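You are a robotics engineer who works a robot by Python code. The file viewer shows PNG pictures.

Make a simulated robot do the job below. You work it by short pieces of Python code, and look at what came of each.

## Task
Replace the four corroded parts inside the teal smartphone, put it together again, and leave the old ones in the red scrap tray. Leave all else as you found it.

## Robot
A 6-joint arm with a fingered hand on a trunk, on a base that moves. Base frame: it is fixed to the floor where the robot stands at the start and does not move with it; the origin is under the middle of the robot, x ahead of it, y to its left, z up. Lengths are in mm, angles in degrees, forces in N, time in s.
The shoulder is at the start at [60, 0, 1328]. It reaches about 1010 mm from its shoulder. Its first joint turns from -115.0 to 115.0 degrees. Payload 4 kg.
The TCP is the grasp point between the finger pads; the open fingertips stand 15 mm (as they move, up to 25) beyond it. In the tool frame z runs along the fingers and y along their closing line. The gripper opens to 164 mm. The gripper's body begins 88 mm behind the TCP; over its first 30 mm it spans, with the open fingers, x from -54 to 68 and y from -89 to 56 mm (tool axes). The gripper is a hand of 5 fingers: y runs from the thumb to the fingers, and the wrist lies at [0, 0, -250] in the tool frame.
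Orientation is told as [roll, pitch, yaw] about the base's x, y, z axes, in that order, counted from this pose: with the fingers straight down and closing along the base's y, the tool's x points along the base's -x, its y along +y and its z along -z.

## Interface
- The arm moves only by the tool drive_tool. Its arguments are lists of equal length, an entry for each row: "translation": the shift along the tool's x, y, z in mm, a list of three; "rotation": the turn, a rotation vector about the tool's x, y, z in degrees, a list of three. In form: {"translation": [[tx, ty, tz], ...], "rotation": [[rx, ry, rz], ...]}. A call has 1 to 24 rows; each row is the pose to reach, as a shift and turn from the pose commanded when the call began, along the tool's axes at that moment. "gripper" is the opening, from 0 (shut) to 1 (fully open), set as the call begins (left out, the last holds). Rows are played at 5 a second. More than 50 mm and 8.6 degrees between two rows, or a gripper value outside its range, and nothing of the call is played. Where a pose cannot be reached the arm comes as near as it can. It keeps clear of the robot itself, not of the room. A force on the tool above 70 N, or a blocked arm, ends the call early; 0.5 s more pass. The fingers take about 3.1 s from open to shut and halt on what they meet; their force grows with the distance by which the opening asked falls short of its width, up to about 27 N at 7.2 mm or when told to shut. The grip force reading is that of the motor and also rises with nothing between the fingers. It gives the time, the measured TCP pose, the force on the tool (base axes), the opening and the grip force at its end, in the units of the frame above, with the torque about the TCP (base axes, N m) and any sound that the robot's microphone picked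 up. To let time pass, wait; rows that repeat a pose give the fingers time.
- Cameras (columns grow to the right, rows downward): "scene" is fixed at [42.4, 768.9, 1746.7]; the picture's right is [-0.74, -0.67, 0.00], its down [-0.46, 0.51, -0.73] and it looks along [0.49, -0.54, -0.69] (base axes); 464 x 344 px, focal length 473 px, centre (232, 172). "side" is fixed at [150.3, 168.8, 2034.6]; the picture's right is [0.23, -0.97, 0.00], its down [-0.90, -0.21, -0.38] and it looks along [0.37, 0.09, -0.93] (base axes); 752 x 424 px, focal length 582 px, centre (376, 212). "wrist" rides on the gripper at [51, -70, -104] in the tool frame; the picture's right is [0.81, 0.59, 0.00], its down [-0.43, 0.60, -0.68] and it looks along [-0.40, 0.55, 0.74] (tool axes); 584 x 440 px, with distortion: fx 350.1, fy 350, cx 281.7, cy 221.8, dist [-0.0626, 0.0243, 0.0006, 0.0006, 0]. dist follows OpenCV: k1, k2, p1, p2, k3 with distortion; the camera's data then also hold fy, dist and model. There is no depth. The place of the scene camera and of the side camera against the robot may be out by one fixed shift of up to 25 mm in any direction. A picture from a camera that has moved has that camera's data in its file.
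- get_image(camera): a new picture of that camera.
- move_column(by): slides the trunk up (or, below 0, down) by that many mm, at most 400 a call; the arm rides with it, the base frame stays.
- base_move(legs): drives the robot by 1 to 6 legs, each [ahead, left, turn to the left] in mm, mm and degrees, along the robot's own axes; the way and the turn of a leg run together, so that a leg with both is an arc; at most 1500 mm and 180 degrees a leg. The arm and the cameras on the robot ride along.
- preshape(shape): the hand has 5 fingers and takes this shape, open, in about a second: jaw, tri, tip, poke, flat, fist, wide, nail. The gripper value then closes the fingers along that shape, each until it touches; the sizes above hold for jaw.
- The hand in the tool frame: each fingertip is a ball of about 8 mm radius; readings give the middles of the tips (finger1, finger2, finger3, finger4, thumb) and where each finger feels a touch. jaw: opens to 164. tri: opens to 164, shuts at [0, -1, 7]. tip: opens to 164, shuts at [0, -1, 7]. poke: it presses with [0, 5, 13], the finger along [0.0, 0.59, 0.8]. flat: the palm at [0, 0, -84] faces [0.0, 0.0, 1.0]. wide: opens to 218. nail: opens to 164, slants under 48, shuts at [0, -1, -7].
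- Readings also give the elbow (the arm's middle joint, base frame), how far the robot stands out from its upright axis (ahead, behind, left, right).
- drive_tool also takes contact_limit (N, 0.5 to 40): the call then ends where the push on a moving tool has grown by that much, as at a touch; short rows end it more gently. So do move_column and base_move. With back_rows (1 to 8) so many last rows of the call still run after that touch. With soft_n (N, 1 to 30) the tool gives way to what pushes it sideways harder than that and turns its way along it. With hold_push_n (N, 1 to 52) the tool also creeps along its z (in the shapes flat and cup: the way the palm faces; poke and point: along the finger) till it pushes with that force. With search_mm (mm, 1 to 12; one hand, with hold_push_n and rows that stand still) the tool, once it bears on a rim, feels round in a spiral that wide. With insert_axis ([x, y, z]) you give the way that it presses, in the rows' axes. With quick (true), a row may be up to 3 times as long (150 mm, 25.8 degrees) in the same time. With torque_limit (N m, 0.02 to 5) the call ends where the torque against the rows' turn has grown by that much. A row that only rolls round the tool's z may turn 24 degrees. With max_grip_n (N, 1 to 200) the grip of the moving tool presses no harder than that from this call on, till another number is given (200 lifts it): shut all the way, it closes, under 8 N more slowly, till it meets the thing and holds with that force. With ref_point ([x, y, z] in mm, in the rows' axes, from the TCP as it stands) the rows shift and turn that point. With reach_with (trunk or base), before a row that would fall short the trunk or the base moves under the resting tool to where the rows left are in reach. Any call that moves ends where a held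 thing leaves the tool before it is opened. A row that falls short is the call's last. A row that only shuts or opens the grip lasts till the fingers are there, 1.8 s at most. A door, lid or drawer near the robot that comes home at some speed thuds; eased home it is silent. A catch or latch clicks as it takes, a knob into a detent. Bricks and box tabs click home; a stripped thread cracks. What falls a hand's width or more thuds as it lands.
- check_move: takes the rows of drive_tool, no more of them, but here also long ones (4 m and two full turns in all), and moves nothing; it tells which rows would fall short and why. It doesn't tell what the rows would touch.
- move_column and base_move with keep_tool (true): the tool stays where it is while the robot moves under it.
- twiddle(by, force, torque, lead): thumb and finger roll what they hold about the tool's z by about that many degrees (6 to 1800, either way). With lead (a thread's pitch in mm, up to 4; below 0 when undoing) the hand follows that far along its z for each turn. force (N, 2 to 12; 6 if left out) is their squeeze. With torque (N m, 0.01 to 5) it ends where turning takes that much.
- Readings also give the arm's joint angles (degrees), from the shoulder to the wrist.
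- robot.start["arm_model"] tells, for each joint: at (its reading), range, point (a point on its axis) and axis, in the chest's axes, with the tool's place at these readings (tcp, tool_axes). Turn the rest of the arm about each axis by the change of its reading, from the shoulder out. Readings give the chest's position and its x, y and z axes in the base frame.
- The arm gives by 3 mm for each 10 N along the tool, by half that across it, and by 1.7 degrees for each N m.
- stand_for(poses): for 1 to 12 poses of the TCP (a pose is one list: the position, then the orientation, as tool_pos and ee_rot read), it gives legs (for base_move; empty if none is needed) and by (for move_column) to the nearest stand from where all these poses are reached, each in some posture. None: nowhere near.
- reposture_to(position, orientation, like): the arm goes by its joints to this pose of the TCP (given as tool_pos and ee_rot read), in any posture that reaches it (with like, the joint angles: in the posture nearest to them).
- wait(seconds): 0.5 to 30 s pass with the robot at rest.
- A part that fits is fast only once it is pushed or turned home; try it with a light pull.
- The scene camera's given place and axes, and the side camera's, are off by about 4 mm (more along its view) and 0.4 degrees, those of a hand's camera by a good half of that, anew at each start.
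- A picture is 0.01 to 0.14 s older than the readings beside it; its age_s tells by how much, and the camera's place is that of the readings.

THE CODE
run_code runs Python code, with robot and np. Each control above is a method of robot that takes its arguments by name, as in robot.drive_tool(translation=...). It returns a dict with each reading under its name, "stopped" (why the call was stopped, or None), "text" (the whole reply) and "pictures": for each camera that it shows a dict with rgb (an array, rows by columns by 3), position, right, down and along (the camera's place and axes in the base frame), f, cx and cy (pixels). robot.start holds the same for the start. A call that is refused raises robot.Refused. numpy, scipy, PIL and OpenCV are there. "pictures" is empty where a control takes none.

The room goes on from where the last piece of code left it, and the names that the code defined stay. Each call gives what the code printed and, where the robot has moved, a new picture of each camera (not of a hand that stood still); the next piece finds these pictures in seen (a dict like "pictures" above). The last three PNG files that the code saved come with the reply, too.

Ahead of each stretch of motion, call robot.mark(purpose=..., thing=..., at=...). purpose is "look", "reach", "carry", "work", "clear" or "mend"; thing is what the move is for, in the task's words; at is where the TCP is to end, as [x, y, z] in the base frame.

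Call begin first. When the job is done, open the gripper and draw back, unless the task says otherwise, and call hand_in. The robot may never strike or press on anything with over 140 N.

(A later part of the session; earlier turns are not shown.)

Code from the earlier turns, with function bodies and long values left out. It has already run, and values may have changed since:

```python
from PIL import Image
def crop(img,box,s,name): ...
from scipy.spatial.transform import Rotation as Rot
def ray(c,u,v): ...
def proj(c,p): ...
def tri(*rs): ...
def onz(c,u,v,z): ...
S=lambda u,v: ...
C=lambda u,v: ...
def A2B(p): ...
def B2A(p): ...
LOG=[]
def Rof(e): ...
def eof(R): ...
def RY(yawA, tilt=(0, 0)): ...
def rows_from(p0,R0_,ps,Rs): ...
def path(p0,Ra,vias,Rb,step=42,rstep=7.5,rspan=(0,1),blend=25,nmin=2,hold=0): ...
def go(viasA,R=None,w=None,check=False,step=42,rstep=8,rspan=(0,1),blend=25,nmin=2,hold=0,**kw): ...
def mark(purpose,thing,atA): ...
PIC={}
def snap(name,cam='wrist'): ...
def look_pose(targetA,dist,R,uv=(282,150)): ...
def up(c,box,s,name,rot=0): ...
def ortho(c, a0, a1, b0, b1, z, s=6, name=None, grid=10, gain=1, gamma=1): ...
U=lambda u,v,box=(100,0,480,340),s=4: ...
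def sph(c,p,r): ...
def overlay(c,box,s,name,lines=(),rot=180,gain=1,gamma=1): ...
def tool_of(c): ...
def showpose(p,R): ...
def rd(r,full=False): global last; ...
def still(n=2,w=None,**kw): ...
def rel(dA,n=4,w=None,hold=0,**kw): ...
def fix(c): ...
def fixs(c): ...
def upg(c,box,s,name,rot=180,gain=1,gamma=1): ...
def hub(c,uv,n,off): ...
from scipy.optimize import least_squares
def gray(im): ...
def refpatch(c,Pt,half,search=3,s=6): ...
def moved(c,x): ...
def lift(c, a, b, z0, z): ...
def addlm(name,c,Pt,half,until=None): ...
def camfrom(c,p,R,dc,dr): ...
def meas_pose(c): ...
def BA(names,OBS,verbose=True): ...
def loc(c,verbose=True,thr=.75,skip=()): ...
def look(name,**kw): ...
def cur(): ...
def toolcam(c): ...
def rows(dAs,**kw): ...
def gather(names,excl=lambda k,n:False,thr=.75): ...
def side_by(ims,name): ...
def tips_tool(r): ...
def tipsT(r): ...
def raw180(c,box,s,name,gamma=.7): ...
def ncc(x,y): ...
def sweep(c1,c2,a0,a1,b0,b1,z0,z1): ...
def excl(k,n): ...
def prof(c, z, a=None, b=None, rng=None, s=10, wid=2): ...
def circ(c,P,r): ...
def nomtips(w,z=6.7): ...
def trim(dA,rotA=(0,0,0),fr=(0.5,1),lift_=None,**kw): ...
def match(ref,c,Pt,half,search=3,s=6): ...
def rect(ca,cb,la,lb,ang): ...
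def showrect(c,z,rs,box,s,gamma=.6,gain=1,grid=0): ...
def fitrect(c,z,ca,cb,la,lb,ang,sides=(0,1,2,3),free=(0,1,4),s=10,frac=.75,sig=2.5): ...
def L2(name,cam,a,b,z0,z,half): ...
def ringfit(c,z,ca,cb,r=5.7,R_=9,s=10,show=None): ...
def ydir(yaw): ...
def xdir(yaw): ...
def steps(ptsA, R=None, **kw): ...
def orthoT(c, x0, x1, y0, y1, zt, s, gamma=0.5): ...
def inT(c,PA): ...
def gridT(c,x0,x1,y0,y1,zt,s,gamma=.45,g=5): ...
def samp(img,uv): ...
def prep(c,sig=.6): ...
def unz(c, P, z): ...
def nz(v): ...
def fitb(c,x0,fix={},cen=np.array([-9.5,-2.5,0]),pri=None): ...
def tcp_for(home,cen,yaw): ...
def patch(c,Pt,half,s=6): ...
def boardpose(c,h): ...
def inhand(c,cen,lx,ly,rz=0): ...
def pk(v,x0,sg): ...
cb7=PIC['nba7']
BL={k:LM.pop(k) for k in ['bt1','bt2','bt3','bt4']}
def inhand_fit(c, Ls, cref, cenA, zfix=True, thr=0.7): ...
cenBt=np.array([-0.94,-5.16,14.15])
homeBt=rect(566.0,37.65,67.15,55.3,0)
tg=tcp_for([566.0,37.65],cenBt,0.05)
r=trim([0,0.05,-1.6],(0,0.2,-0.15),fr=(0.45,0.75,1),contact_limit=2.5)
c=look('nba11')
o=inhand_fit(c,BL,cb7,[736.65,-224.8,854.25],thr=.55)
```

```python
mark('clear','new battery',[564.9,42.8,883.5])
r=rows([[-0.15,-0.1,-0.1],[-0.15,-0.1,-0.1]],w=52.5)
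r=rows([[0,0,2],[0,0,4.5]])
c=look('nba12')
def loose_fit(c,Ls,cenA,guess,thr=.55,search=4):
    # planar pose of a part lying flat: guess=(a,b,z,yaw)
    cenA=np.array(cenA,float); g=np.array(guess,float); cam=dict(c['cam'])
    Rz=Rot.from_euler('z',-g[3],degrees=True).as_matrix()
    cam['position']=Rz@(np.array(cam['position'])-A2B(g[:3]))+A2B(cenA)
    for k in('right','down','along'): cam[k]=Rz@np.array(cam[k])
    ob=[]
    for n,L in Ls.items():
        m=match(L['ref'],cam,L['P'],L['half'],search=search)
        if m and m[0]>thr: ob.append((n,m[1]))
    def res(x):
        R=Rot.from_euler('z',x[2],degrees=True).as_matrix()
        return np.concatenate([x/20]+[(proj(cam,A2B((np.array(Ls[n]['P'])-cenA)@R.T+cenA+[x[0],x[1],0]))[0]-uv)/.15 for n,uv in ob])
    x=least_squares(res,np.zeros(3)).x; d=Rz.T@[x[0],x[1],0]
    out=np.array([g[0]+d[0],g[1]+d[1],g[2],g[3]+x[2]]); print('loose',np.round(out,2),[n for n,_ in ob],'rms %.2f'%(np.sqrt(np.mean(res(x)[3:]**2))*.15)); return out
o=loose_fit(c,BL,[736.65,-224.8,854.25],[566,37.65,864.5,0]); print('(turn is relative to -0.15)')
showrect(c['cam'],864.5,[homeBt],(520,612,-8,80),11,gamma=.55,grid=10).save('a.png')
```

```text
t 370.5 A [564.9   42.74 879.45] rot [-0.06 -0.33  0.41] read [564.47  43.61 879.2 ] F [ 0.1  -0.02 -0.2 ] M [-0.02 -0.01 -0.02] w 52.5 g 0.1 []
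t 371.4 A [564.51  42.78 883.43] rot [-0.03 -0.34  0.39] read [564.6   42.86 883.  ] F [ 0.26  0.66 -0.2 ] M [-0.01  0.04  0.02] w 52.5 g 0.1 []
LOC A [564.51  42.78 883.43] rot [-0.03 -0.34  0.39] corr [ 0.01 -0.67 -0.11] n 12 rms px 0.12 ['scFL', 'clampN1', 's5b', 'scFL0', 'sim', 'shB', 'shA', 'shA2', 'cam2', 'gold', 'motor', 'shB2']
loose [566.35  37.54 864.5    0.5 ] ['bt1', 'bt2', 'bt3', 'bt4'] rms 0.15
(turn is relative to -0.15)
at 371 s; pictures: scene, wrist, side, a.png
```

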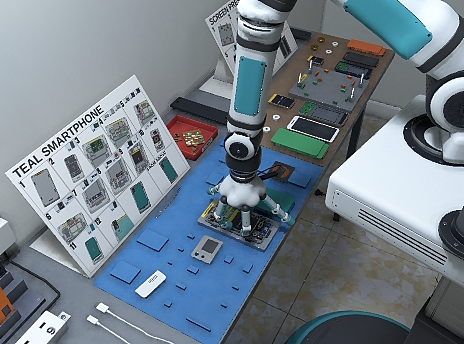

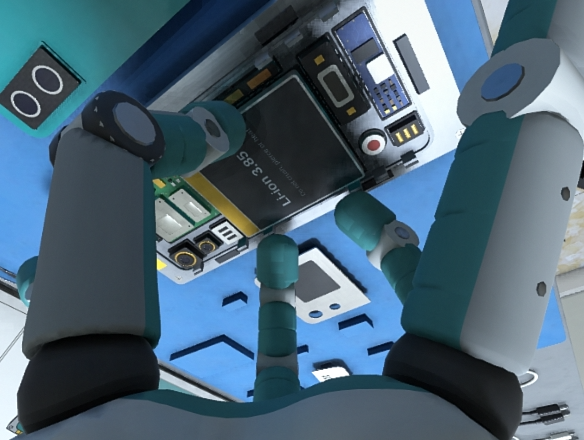

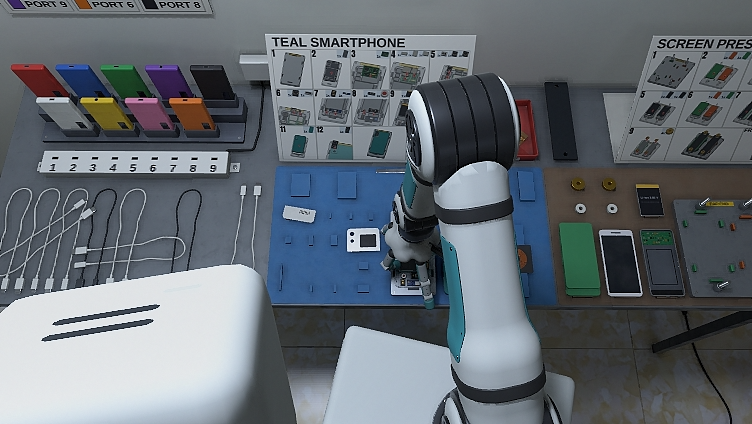

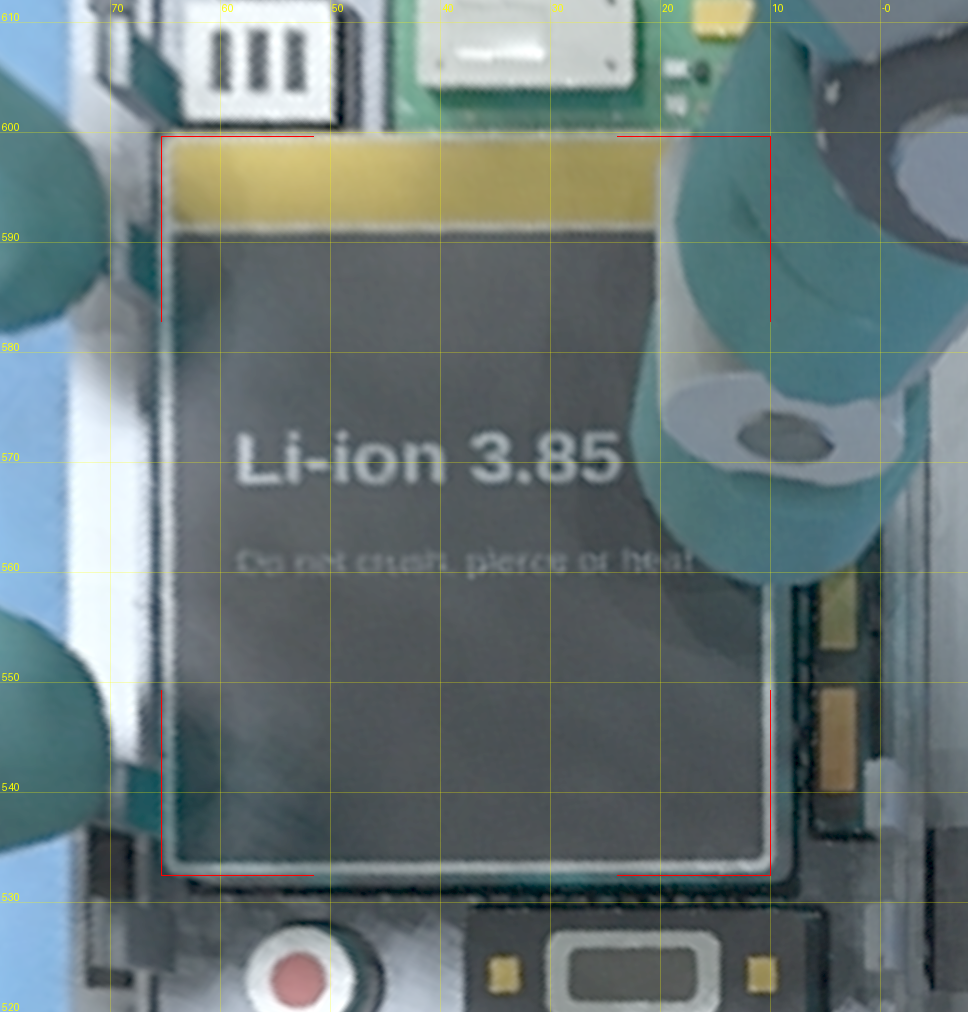

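```python
mark('work','new battery',[566,42.5,878])
r=trim([1.4,-0.2,-1],(0,0.3,-0.3),fr=(0.3,0.6,1),w=30,max_grip_n=10)
r=rows([[0,0,-1.3],[0,0,-2.1],[0,0,-2.8],[0,0,-3.5],[0,0,-4.2],[0,0,-4.9]],contact_limit=10)
c=look('nba13')
o=loose_fit(c,BL,[736.65,-224.8,854.25],[566,37.65,863.75,0])
showrect(c['cam'],863.75,[homeBt],(520,612,-8,80),11,gamma=.55,grid=10).save('a.png')
```

```text
t 372.5 A [565.9   42.73 882.28] rot [-0.05 -0.26 -0.13] read [564.95  42.16 882.  ] F [ 0.23 -0.77 -0.5 ] M [-0.03 -0.04  0.01] w 32.9 g 7.7 []
t 374.2 A [565.32  43.01 878.88] rot [-0.04 -0.36 -0.04] read [565.88  43.9  878.8 ] F [0.09 0.8  2.7 ] M [ 0.07 -0.01 -0.01] w 28.7 g 0.0 ['touch: [-, [15.0, 15.9, 15.7], [-11.5, 18.9, 15.8], -, [3.1, -24.4, 16.1]]', 'heard: snap']
LOC A [565.32  43.01 878.88] rot [-0.04 -0.35 -0.04] corr [-0.33 -0.55 -0.18] n 7 rms px 0.12 ['clampN1', 's5b', 'sim', 'shA', 'cam2', 'motor', 'shB2']
loose [566.21  37.68 863.75   0.72] ['bt1', 'bt4'] rms 0.17
at 374 s; pictures: scene, wrist, side, a.png
```

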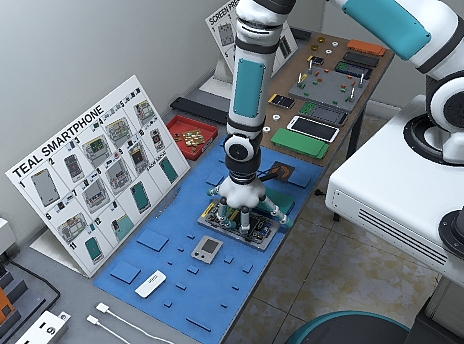

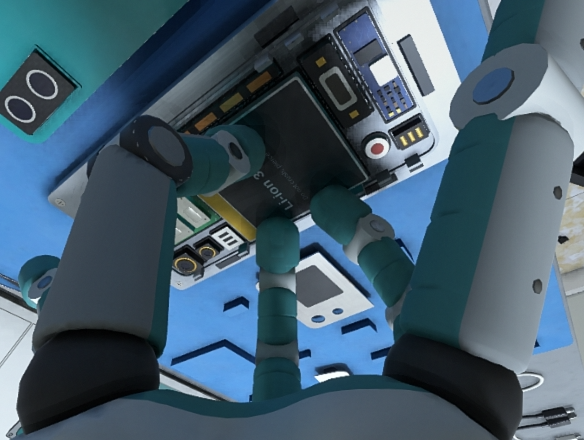

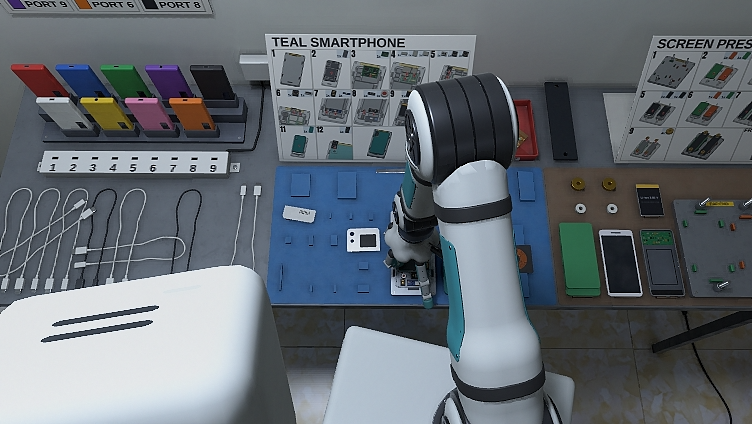

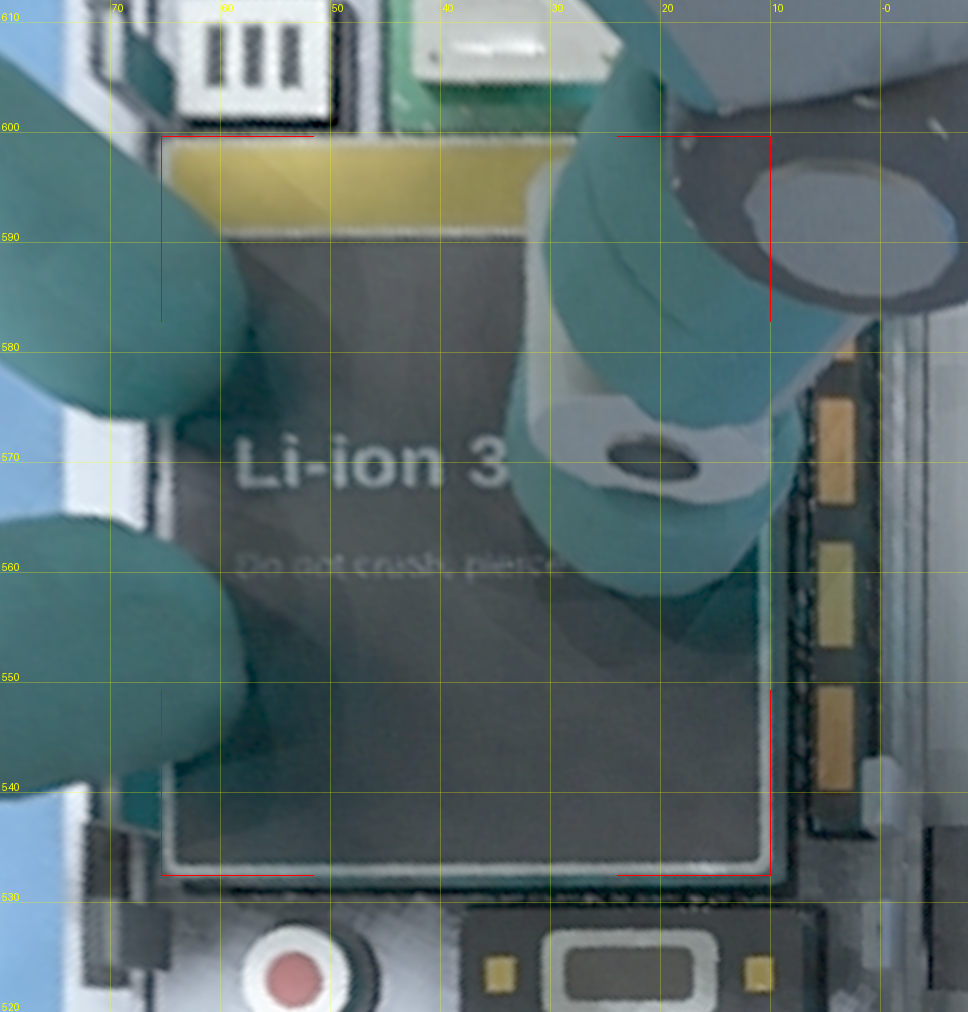

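```python
for n in ['card1','card2']:
    c=PIC[n]; print(n,c['rgb'].shape)
a=raw180(PIC['card1'],(0,0,584,440),1.3,None,gamma=.9); b=raw180(PIC['card2'],(0,0,584,440),1.3,None,gamma=.9)
O=Image.new('RGB',(2*a.width,a.height)); O.paste(a,(0,0)); O.paste(b,(a.width,0)); O.save('a.png')
Image.fromarray(PIC['side9']['rgb']).crop((260,30,470,170)).resize((1260,840),Image.BICUBIC).save('b.png')
for L in LOG:
    p=B2A(L['tool_pos'])
    t=[l for l in L['text'].split('\n') if l.startswith(('touch','heard'))]
    if 50<L['time']<141 and p[2]<884: print(L['time'],L['shape'],np.round(p,1),L['ee_rot'],'w',L['width'],'g',L['grasp_force'],np.round(B2A(L['force']),1),t,[L['fingertips'][i] for i in (1,2,4)] if t else '')
```

```text
card1 (440, 584, 3)
card2 (440, 584, 3)
53.1 tri [634.3  32.4 880.1] [-0.1, 0.1, -76.6] w 48.8 g 0.0 [-0.4  0.3  1.8] ['touch: [-, -, -, -, [-0.2, -32.4, 13.6]]'] [[19.1, 25.7, 6.1], [-18.8, 25.8, 6.7], [-0.5, -32.5, 6.9]]
55.4 tri [632.3  33.1 878.2] [-0.4, 0.1, -76.6] w 41.1 g 11.8 [-3.  -1.1  0.9] ['touch: [-, [18.2, 20.4, 14.6], [-17.2, 21.0, 14.7], -, [-3.4, -31.0, 15.0]]'] [[15.4, 23.2, 7.3], [-15.4, 23.2, 6.8], [0.0, -30.1, 7.4]]
57.0 tri [631.7  33.6 883.7] [0.1, 0.1, -76.6] w 26.1 g 0.0 [0.5 0.8 0.5] ['heard: pop'] [[13.7, 16.5, 5.2], [-12.1, 16.6, 7.1], [0.0, -21.6, 5.8]]
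61.8 tri [631.7  33.5 880.7] [0.0, 0.1, -76.6] w 62.8 g 0.1 [ 0.2 -0.1  0.1] [] 
64.6 tri [634.   34.7 881.1] [0.2, 0.2, -76.6] w 36.3 g 3.5 [1.5 0.1 3. ] ['touch: [-, [14.7, 17.9, 15.9], [-15.8, 16.0, 17.2], -, [-2.4, -33.8, 14.8]]'] [[13.2, 20.6, 8.5], [-12.1, 18.6, 7.1], [0.1, -33.2, 6.7]]
69.3 tri [615.8 139.6 872. ] [-0.3, -0.2, -72.6] w 36.1 g 3.5 [-0.1 -0.5 -0.3] ['touch: [-, [15.0, 18.1, 14.8], [-14.0, 15.3, 14.7], -, [-3.4, -35.1, 14.9]]'] [[13.3, 19.7, 7.8], [-11.5, 17.9, 6.8], [0.4, -33.9, 7.7]]
70.7 tri [615.3 140.1 870.2] [-0.3, -0.4, -72.7] w 36.1 g 3.5 [-0.8  0.2  1.2] ['touch: [-, [14.7, 18.7, 15.7], [-14.6, 15.5, 15.8], [-101.2, -33.0, 6.7], [-2.5, -35.1, 15.2]]'] [[13.3, 19.7, 7.8], [-11.5, 17.9, 6.8], [0.4, -33.9, 7.7]]
72.2 tri [616.1 141.3 865.8] [-0.7, -3.0, -72.5] w 36.2 g 3.7 [-0.2  0.6 -0.2] ['touch: [-, [15.5, 16.8, 16.9], [-14.0, 15.1, 13.6], -, [-2.1, -35.8, 14.9]]'] [[13.3, 19.7, 7.8], [-11.5, 17.9, 6.8], [0.4, -33.9, 7.7]]
72.7 tri [616.  141.2 865.7] [-0.6, -3.0, -72.5] w 36.2 g 3.3 [0.5 0.4 4. ] ['touch: [-, [13.6, 17.6, 16.4], [-14.0, 15.5, 15.2], [-100.2, -33.2, 5.6], [-2.7, -35.9, 15.0]]'] [[13.3, 19.7, 7.8], [-11.5, 17.9, 6.8], [0.4, -33.9, 7.7]]
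74.0 tri [615.6 141.  864.5] [-0.7, -3.3, -72.3] w 55.7 g 0.1 [-0.1  0.  -0.3] [] 
79.8 tri [567.   49.  878.5] [-0.1, 0.1, 13.2] w 83.0 g 0.1 [-0.8  0.4  0.5] ['touch: [-, -, -, -, [-0.2, -50.2, 13.5]]'] [[29.1, 39.3, 6.8], [-28.6, 40.1, 7.1], [0.1, -49.7, 7.0]]
83.1 tri [566.7  50.4 880.9] [0.1, 0.4, 13.2] w 56.7 g 5.8 [-2.4  1.   4.8] ['touch: [-, [16.3, 20.4, 15.8], -, -, [-4.3, -50.5, 15.7]]'] [[15.1, 22.4, 8.4], [-15.0, 20.7, 3.2], [0.9, -46.6, 6.0]]
84.1 tri [566.7  50.4 880.9] [0.1, 0.4, 13.2] w 56.7 g 6.0 [-1.7  1.2  4.7] ['touch: [-, [15.7, 19.7, 16.6], -, -, [-3.6, -50.9, 15.4]]'] [[15.1, 22.4, 8.4], [-15.0, 20.7, 3.2], [0.9, -46.6, 6.0]]
85.8 tri [567.   50.6 881.1] [0.1, 0.4, 13.3] w 115.6 g 0.1 [ 0.  -0.8  0.2] [] 
87.5 tri [567.   53.6 869.4] [-0.1, -0.6, 13.3] w 116.2 g 0.0 [0.4 1.  0.6] [] 
88.3 tri [567.7  56.4 873.1] [0.1, 0.3, 13.2] w 116.2 g 0.0 [ 1.  -0.3  0.5] [] 
93.3 tri [567.7  56.6 872.9] [0.2, 0.2, 13.2] w 68.5 g 7.9 [0.5 3.  0. ] ['touch: [-, [15.8, 14.8, 13.8], [-14.9, 15.4, 13.3], -, [0.4, -57.1, 7.3]]'] [[12.7, 19.9, 6.2], [-13.0, 19.9, 6.9], [0.3, -62.1, 5.7]]
94.8 tri [566.3  57.5 876.3] [0.1, 0.3, 13.3] w 64.8 g 6.1 [-1.7  1.   3.6] ['touch: [-, [10.7, 12.8, 14.3], [-13.8, 12.5, 12.9], -, [-0.4, -57.7, 12.4]]'] [[9.3, 15.7, 6.2], [-11.3, 16.1, 5.2], [-0.4, -59.5, 5.6]]
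95.8 tri [567.2  56.4 878.6] [0.2, 0.2, 13.2] w 55.1 g 8.1 [-1.2  5.1  2.4] ['touch: [-, [10.6, 13.3, 13.5], [-11.8, 13.9, 12.9], -, [-3.3, -56.5, 13.5]]'] [[8.7, 14.0, 7.7], [-9.8, 15.3, 7.7], [0.3, -53.7, 5.7]]
96.7 tri [567.1  58.5 877.6] [0.1, 0.3, 13.2] w 55.2 g 8.2 [-0.5  0.7 -0.9] ['touch: [-, [11.1, 11.7, 13.9], [-12.8, 12.1, 14.3], -, [-3.1, -56.1, 14.0]]'] [[8.7, 14.0, 7.7], [-9.8, 14.0, 6.6], [0.6, -54.7, 6.4]]
97.8 tri [568.4  57.8 879.5] [0.2, 0.3, 13.2] w 55.3 g 6.0 [-1.5  0.1 -0.6] ['touch: [-, [10.7, 11.7, 14.4], [-10.0, 11.7, 13.3], -, [-4.8, -59.0, 13.4]]', 'heard: pop'] [[7.9, 12.8, 5.9], [-8.0, 12.7, 7.0], [-0.2, -55.1, 5.9]]
101.4 tri [ 566.2 -162.2  869.9] [-0.2, 0.0, 13.2] w 55.2 g 5.2 [ 1.  -0.4 -0.4] ['touch: [-, [8.7, 9.5, 12.6], [-9.2, 10.1, 13.6], -, [-4.7, -59.5, 14.6]]'] [[7.0, 12.2, 6.4], [-8.0, 12.7, 7.0], [-0.2, -55.1, 5.9]]
103.3 tri [ 565.9 -163.3  863.3] [-0.1, 0.0, 13.2] w 55.3 g 6.2 [-0.5 -0.3  0.5] ['touch: [-, [9.3, 10.1, 13.1], [-9.6, 9.3, 13.3], -, [-3.1, -59.1, 14.0]]'] [[7.0, 12.2, 6.4], [-8.0, 12.7, 7.0], [-0.2, -55.1, 5.9]]
110.8 tri [521.9  34.7 879.1] [-0.1, -0.1, -76.8] w 32.7 g 0.0 [-0.8 -0.7  0.3] [] 
113.3 tri [521.4  34.6 879.4] [-0.1, -0.1, -76.8] w 6.9 g 0.0 [-0.2  0.4  1.5] ['touch: [-, -, -, -, [0.7, -12.0, 14.6]]', 'heard: pop'] [[7.0, 9.5, 6.7], [-6.8, 9.8, 6.7], [0.5, -11.4, 5.7]]
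120.2 nail [515.7  34.1 875.2] [-0.1, -0.1, -76.7] w 41.2 g 0.1 [ 0.1  0.2 -0.4] [] 
122.2 nail [513.9  36.1 862.5] [0.3, 0.2, -76.8] w 41.2 g 0.1 [ 0.5 -0.2  0.6] ['touch: [-, -, [-16.8, 18.6, 0.9], -, -]'] [[16.5, 22.9, -8.2], [-17.1, 23.6, -7.2], [0.7, -29.1, -6.8]]
122.7 nail [515.8  35.7 864.3] [0.3, 0.2, -76.8] w 41.2 g 0.2 [ 0.6 -1.   0.3] [] 
124.9 nail [515.8  35.7 864.3] [0.3, 0.2, -76.8] w 28.9 g 2.2 [0.1 0.1 0.2] ['touch: [-, [14.4, 11.5, -0.2], [-13.6, 12.6, 0.8], -, [-0.2, -17.8, 0.4]]'] [[12.4, 17.7, -6.8], [-12.3, 18.1, -7.5], [-0.5, -22.4, -6.7]]
126.4 nail [515.4  35.1 877. ] [0.3, 0.2, -76.8] w 28.5 g 1.9 [ 0.3 -0.7 -0.3] ['touch: [-, [13.9, 11.9, -0.1], [-14.0, 10.6, -0.1], -, [-0.2, -18.1, 0.5]]'] [[12.4, 17.7, -6.8], [-12.9, 18.4, -6.9], [-0.5, -22.4, -6.7]]
130.9 nail [665.3 288.6 857.3] [0.0, 0.4, -76.4] w 28.1 g 2.2 [ 0.4  0.2 -0.4] ['touch: [-, -, [-14.1, 11.0, 0.2], -, [-0.5, -16.6, -1.3]]'] [[12.3, 16.9, -7.6], [-12.4, 18.6, -6.7], [-0.2, -21.9, -8.1]]
132.2 nail [667.7 288.  849.3] [0.0, 0.4, -76.4] w 28.1 g 2.3 [-0.3  0.5  1.4] ['touch: [-, -, [-13.7, 10.3, 0.0], -, [-0.7, -16.9, -1.4]]'] [[12.3, 16.9, -7.6], [-12.4, 18.6, -6.7], [-0.2, -21.9, -8.1]]
133.5 nail [667.6 287.9 849.1] [0.0, 0.4, -76.4] w 38.9 g 0.0 [-0.2  0.4  0.1] [] 
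134.5 nail [667.8 287.3 880.4] [0.0, 0.4, -76.4] w 39.6 g 0.0 [0.  0.6 0.6] [] 
135.4 tri [667.9 287.4 880. ] [0.0, 0.4, -76.4] w 158.6 g 0.2 [-0.5  0.3  0.1] []
at 374 s; pictures: a.png, b.png
```

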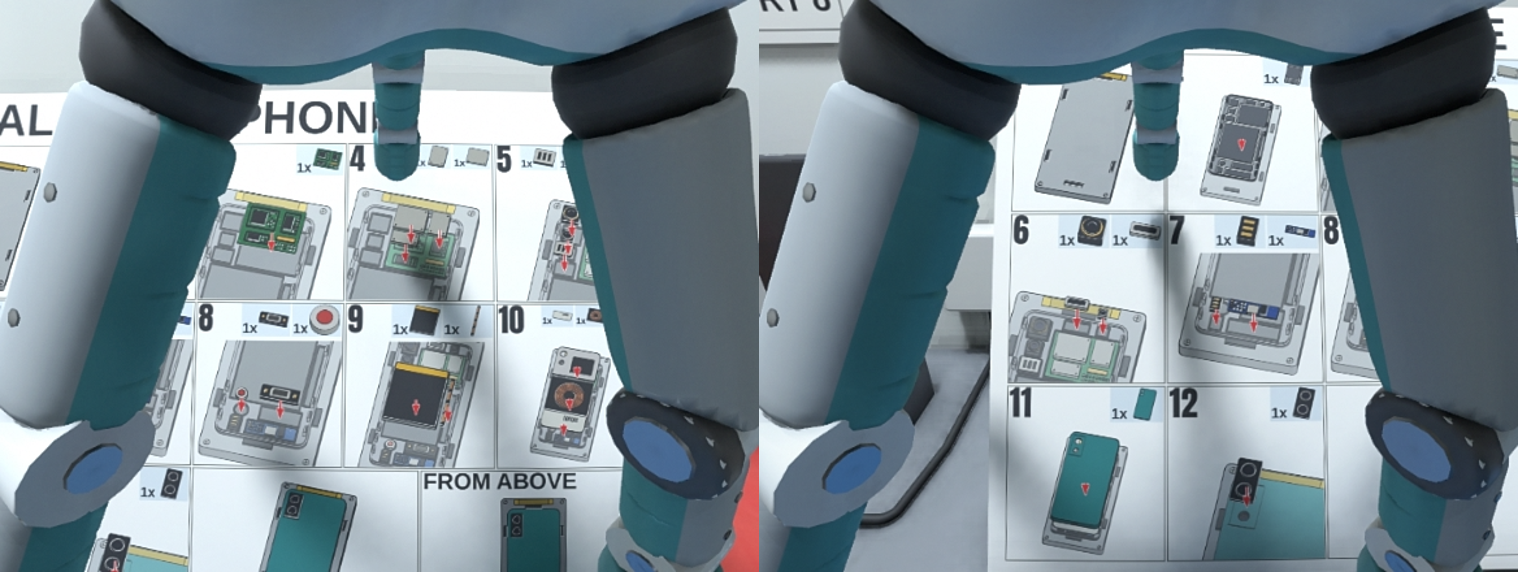

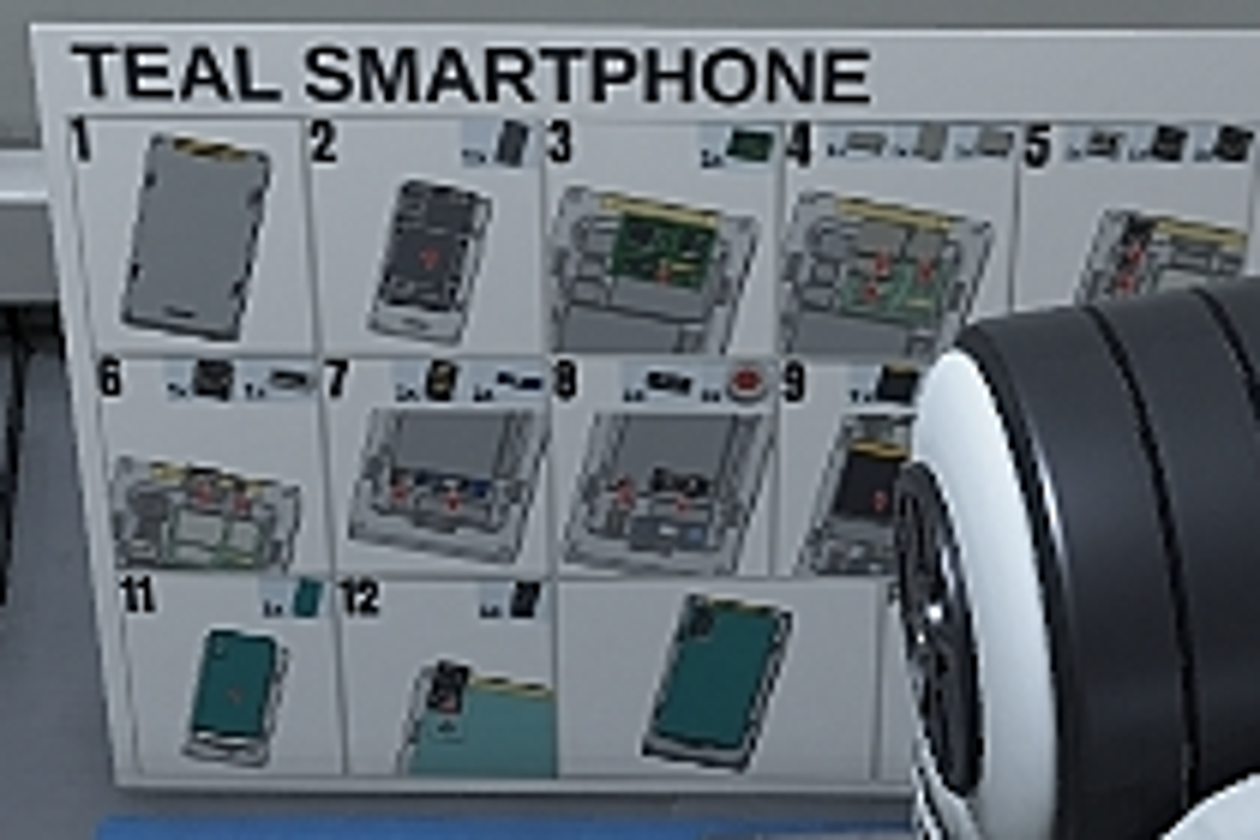

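```python
ims=[]
ims.append(ortho(fixs(PIC['side9']),470,670,-250,-90,850,3.2,'',20,gamma=.7))
for n in ['co12','co13','nba9']:
    c=PIC[n]
    if 'cam' in c:
        print(n,showpose(c['p'],c['R']))
        ims.append(showrect(c['cam'],850,[rect(565,-184.5,61.4,69.8,0)],(470,670,-250,-90),3.2,gamma=.55,grid=20))
W,H=ims[0].size
O=Image.new('RGB',(3*W,H))
for i,I in enumerate(ims[:3]): O.paste(I,(i*W,0))
O.save('a.png')
ims=[]
for n in ['pl1','pl2','co1','co2']:
    c=PIC[n]
    if 'cam' in c:
        c2=loc(dict(c),verbose=True)
        ims.append(showrect(c2['cam'],865.4,[rect(565.9,34.7,61.4,69.8,0),rect(518.15,34.75,29.9,69.7,0),rect(626.25,34.45,51.9,69.7,0)],(490,665,-12,82),4,gamma=.55,grid=20))
W,H=ims[0].size
O=Image.new('RGB',(4*W,H))
for i,I in enumerate(ims): O.paste(I,(i*W,0))
O.save('b.png')
```

```text
co12 A [ 566.51 -161.32  870.8 ] rot [-0.15  0.04 -0.11]
co13 A [ 564.64 -164.11  895.29] rot [-0.21 -0.01 -0.05]
nba9 A [564.97  43.25 886.8 ] rot [-0.05  0.31 -0.2 ]
LOC A [567.41  39.02 899.23] rot [-0.16  0.18  0.33] corr [0.25 0.53 0.45] n 8 rms px 0.06 ['scFL', 'labL', 'txt', 'scNL', 'clampN1', 's5b', 'scFL0', 'scNL9']
LOC A [631.27  34.7  894.9 ] rot [ -0.01   0.1  -89.98] corr [-0.93 -0.41 -0.44] n 8 rms px 0.08 ['scFL', 'labL', 'txt', 'clampL1', 'R1', 'scFL0', 'labR', 'scFR']
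LOC A [567.59  48.13 885.04] rot [-0.04  0.12 -0.06] corr [ 0.09 -0.41 -0.26] n 13 rms px 0.06 ['scFL', 'labL', 'clampN1', 's5b', 'scFL0', 'sim', 'shB', 'shA', 'shA2', 'cam2', 'gold', 'shC', 'shB2']
LOC A [567.02  49.23 879.01] rot [-0.11  0.13 -0.13] corr [0.16 0.13 0.05] n 13 rms px 0.08 ['scFL', 'labL', 'clampN1', 's5b', 'scFL0', 'sim', 'shB', 'shA', 'shA2', 'cam2', 'gold', 'shC', 'shB2']
at 374 s; pictures: a.png, b.png
```

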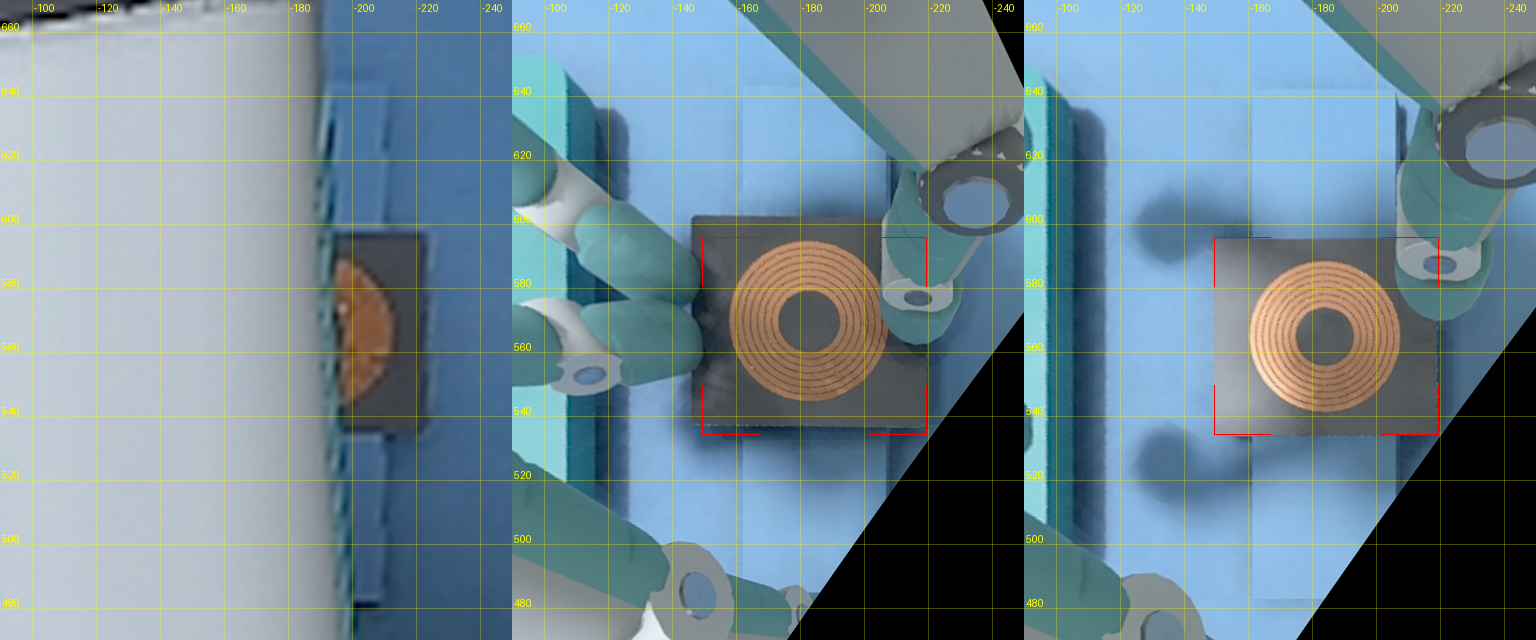

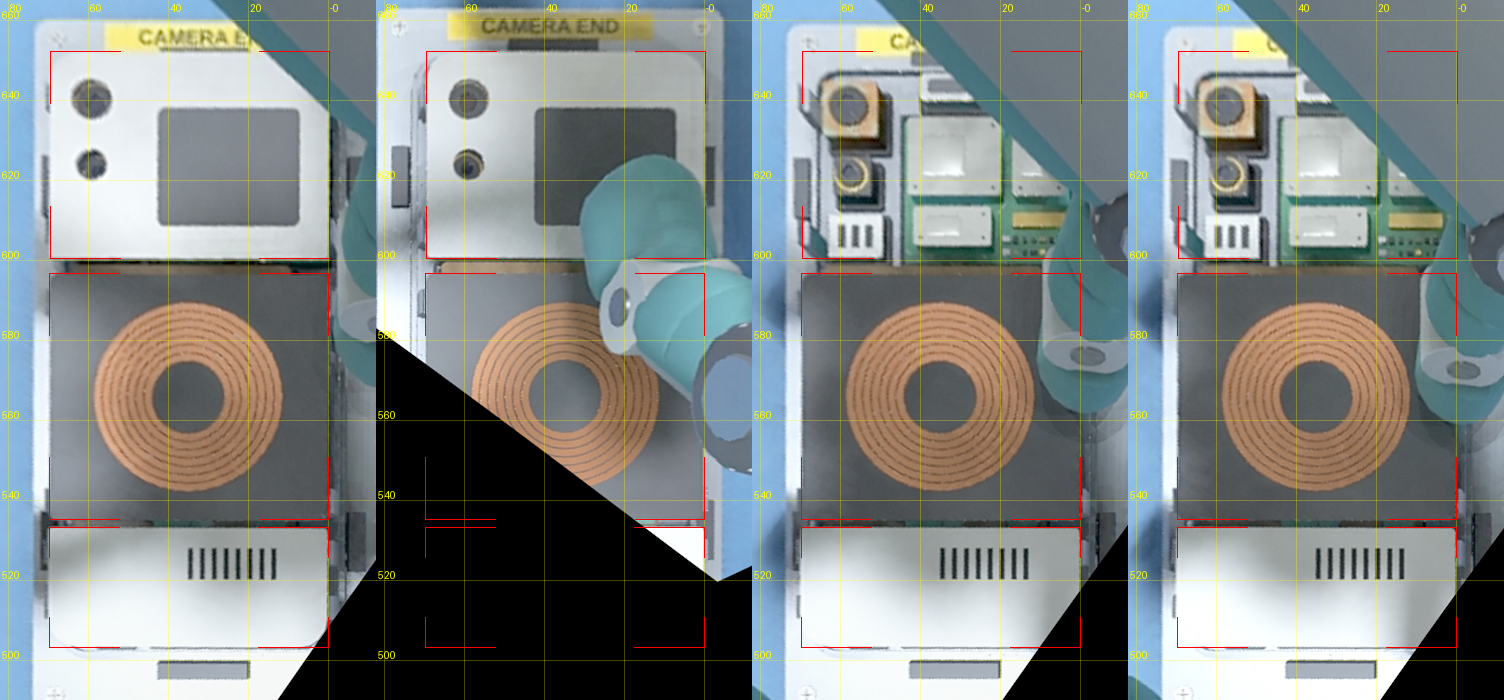

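```python
ims=[]
for n in ['sp1','cb1','ns5','ns8','nba12','nb_p0']:
    c=PIC[n]; print(n,showpose(c['p'],c['R']))
    ims.append(showrect(c['cam'],865.7,[rect(565.7,35.0,61.4,69.8,0),rect(517.95,35.05,29.9,69.7,0)],(505,615,60,80),12,gamma=.6,grid=5))
W,H=ims[0].size
O=Image.new('RGB',(6*W,H))
for i,I in enumerate(ims): O.paste(I,(i*W,0))
O.save('a.png')
raw180(PIC['ns8'],(130,180,300,400),6,'b.png')
```

```text
sp1 A [539.8   24.62 890.85] rot [ -0.54  -0.15 -89.96]
cb1 A [513.09  24.78 890.31] rot [ -0.09  -0.08 -91.94]
ns5 A [525.52  23.15 867.05] rot [ -0.32  -0.06 -90.07]
ns8 A [534.34  23.06 867.34] rot [  0.02  -0.11 -90.02]
nba12 A [564.51  42.78 883.43] rot [-0.03 -0.34  0.39]
nb_p0 A [518.62  26.78 865.92] rot [ -0.32  -0.13 -93.64]
at 374 s; pictures: a.png, b.png
```

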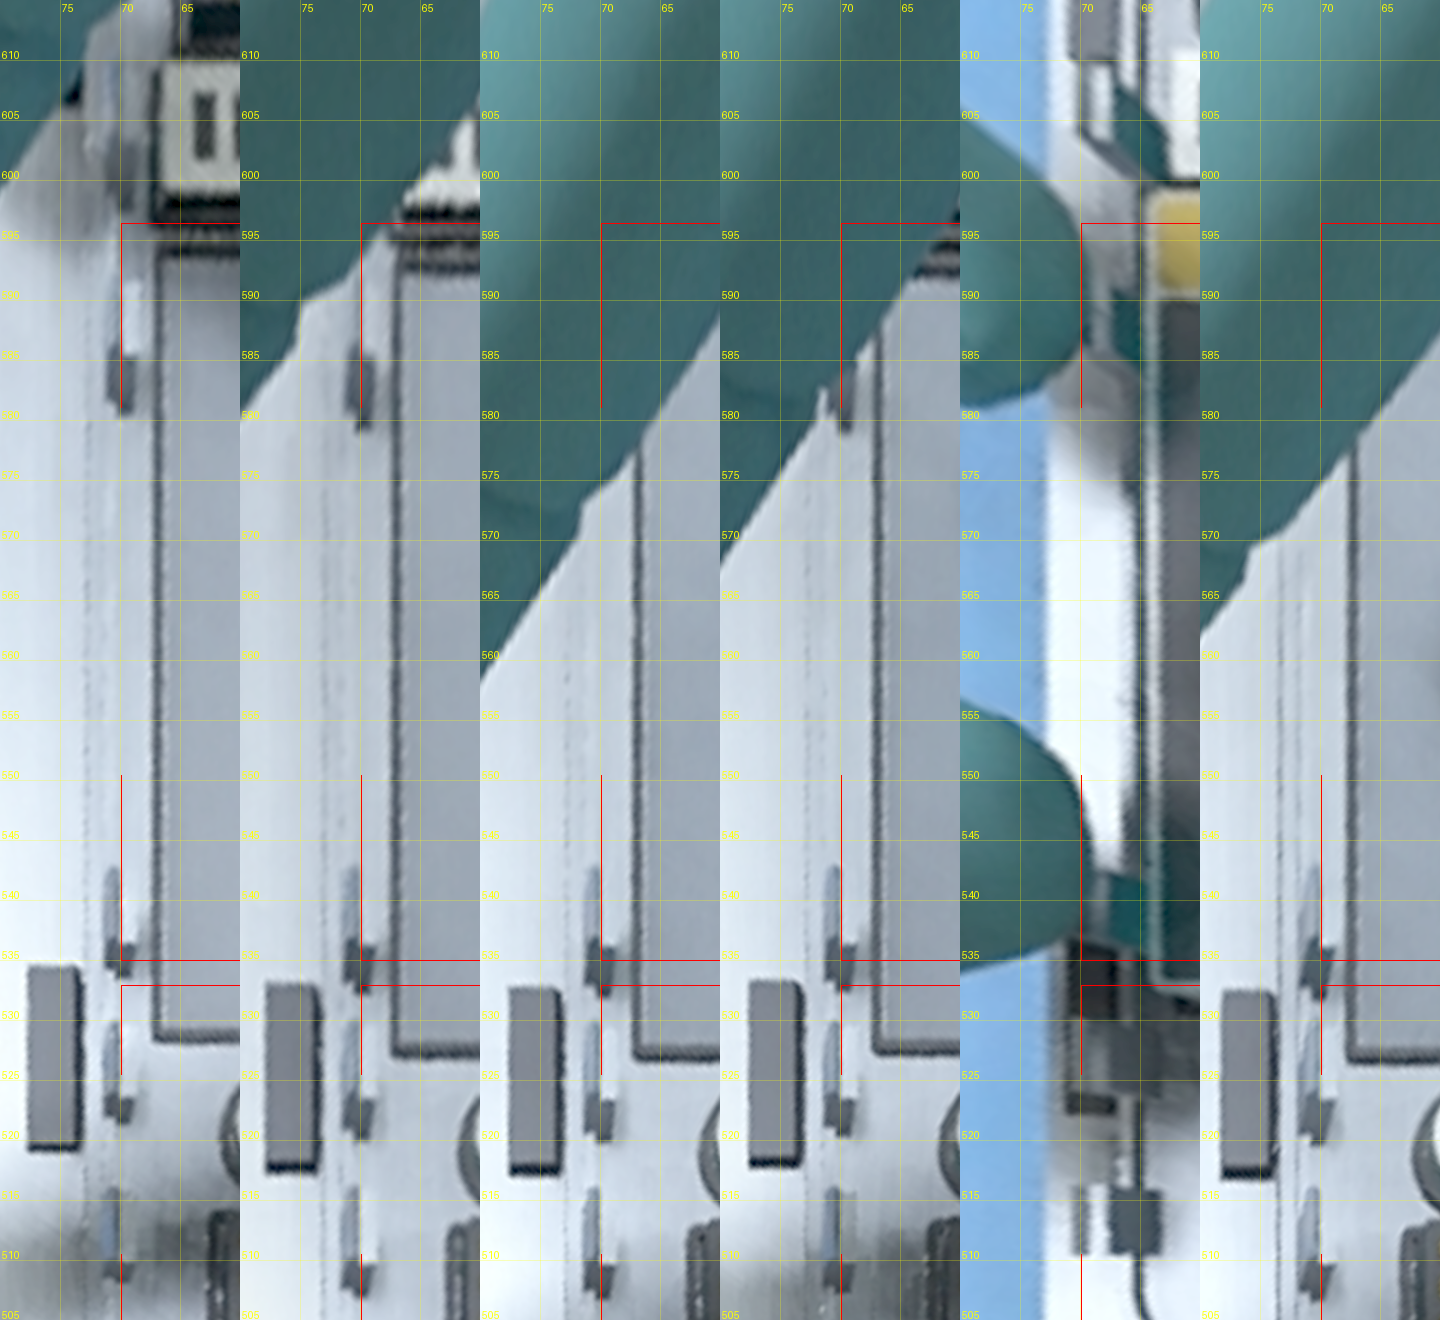

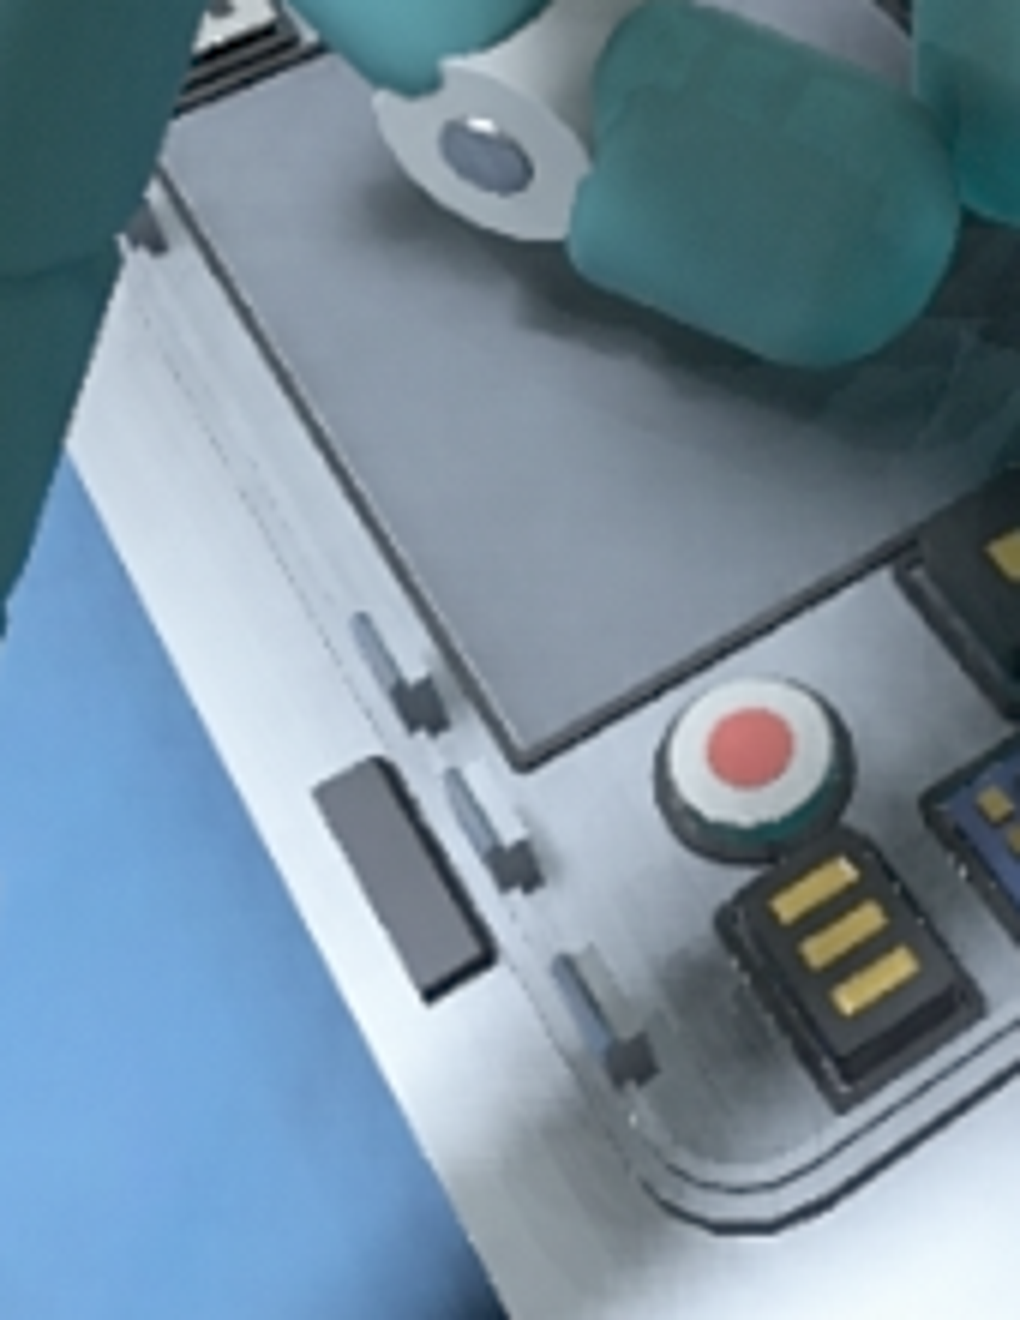

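```python
mark('reach','coil plate',[568.5,-178.5,876])
r=rows([[0,0,3],[0,-1,8]])
r=go([[566,25,894],[568,-160,892],[568.5,-178.5,884],[568.5,-178.5,875]],RY(0),w=76,step=24,blend=14)
c=look('rc1'); print(r['fingertips'])
x=fitrect(c['cam'],850,565,-184.5,61.4,69.8,0,free=(0,1,2,4)); print(x)
showrect(c['cam'],850,[rect(*x)],(520,610,-235,-135),10,gamma=.55,grid=10).save('a.png')
```

```text
t 375.4 A [566.45  41.38 885.2 ] rot [-0.03  0.24 -0.16] read [566.32  41.43 886.3 ] F [0.24 0.15 0.  ] M [ 0.04  0.03 -0.05] w 29.8 g 0.0 []
t 378.3 A [ 568.3  -178.21  874.42] rot [ 0.08  0.24 -0.07] read [ 568.2 -178.4  874.1] F [-0.47  1.04  0.4 ] M [0.01 0.02 0.01] w 74.6 g 0.1 []
LOC A [ 568.3  -178.21  874.42] rot [ 0.08  0.24 -0.07] corr [0. 0. 0.] n 0 rms px -1.00 []
[[110.3, -35.1, -8.3], [27.4, 37.3, 7.4], [-26.0, 37.4, 6.2], [-109.1, -35.7, -7.5], [0.1, -45.7, 7.0]]
[ 564.16 -184.96   61.81   69.8     0.33]
at 378 s; pictures: scene, wrist, side, a.png
```

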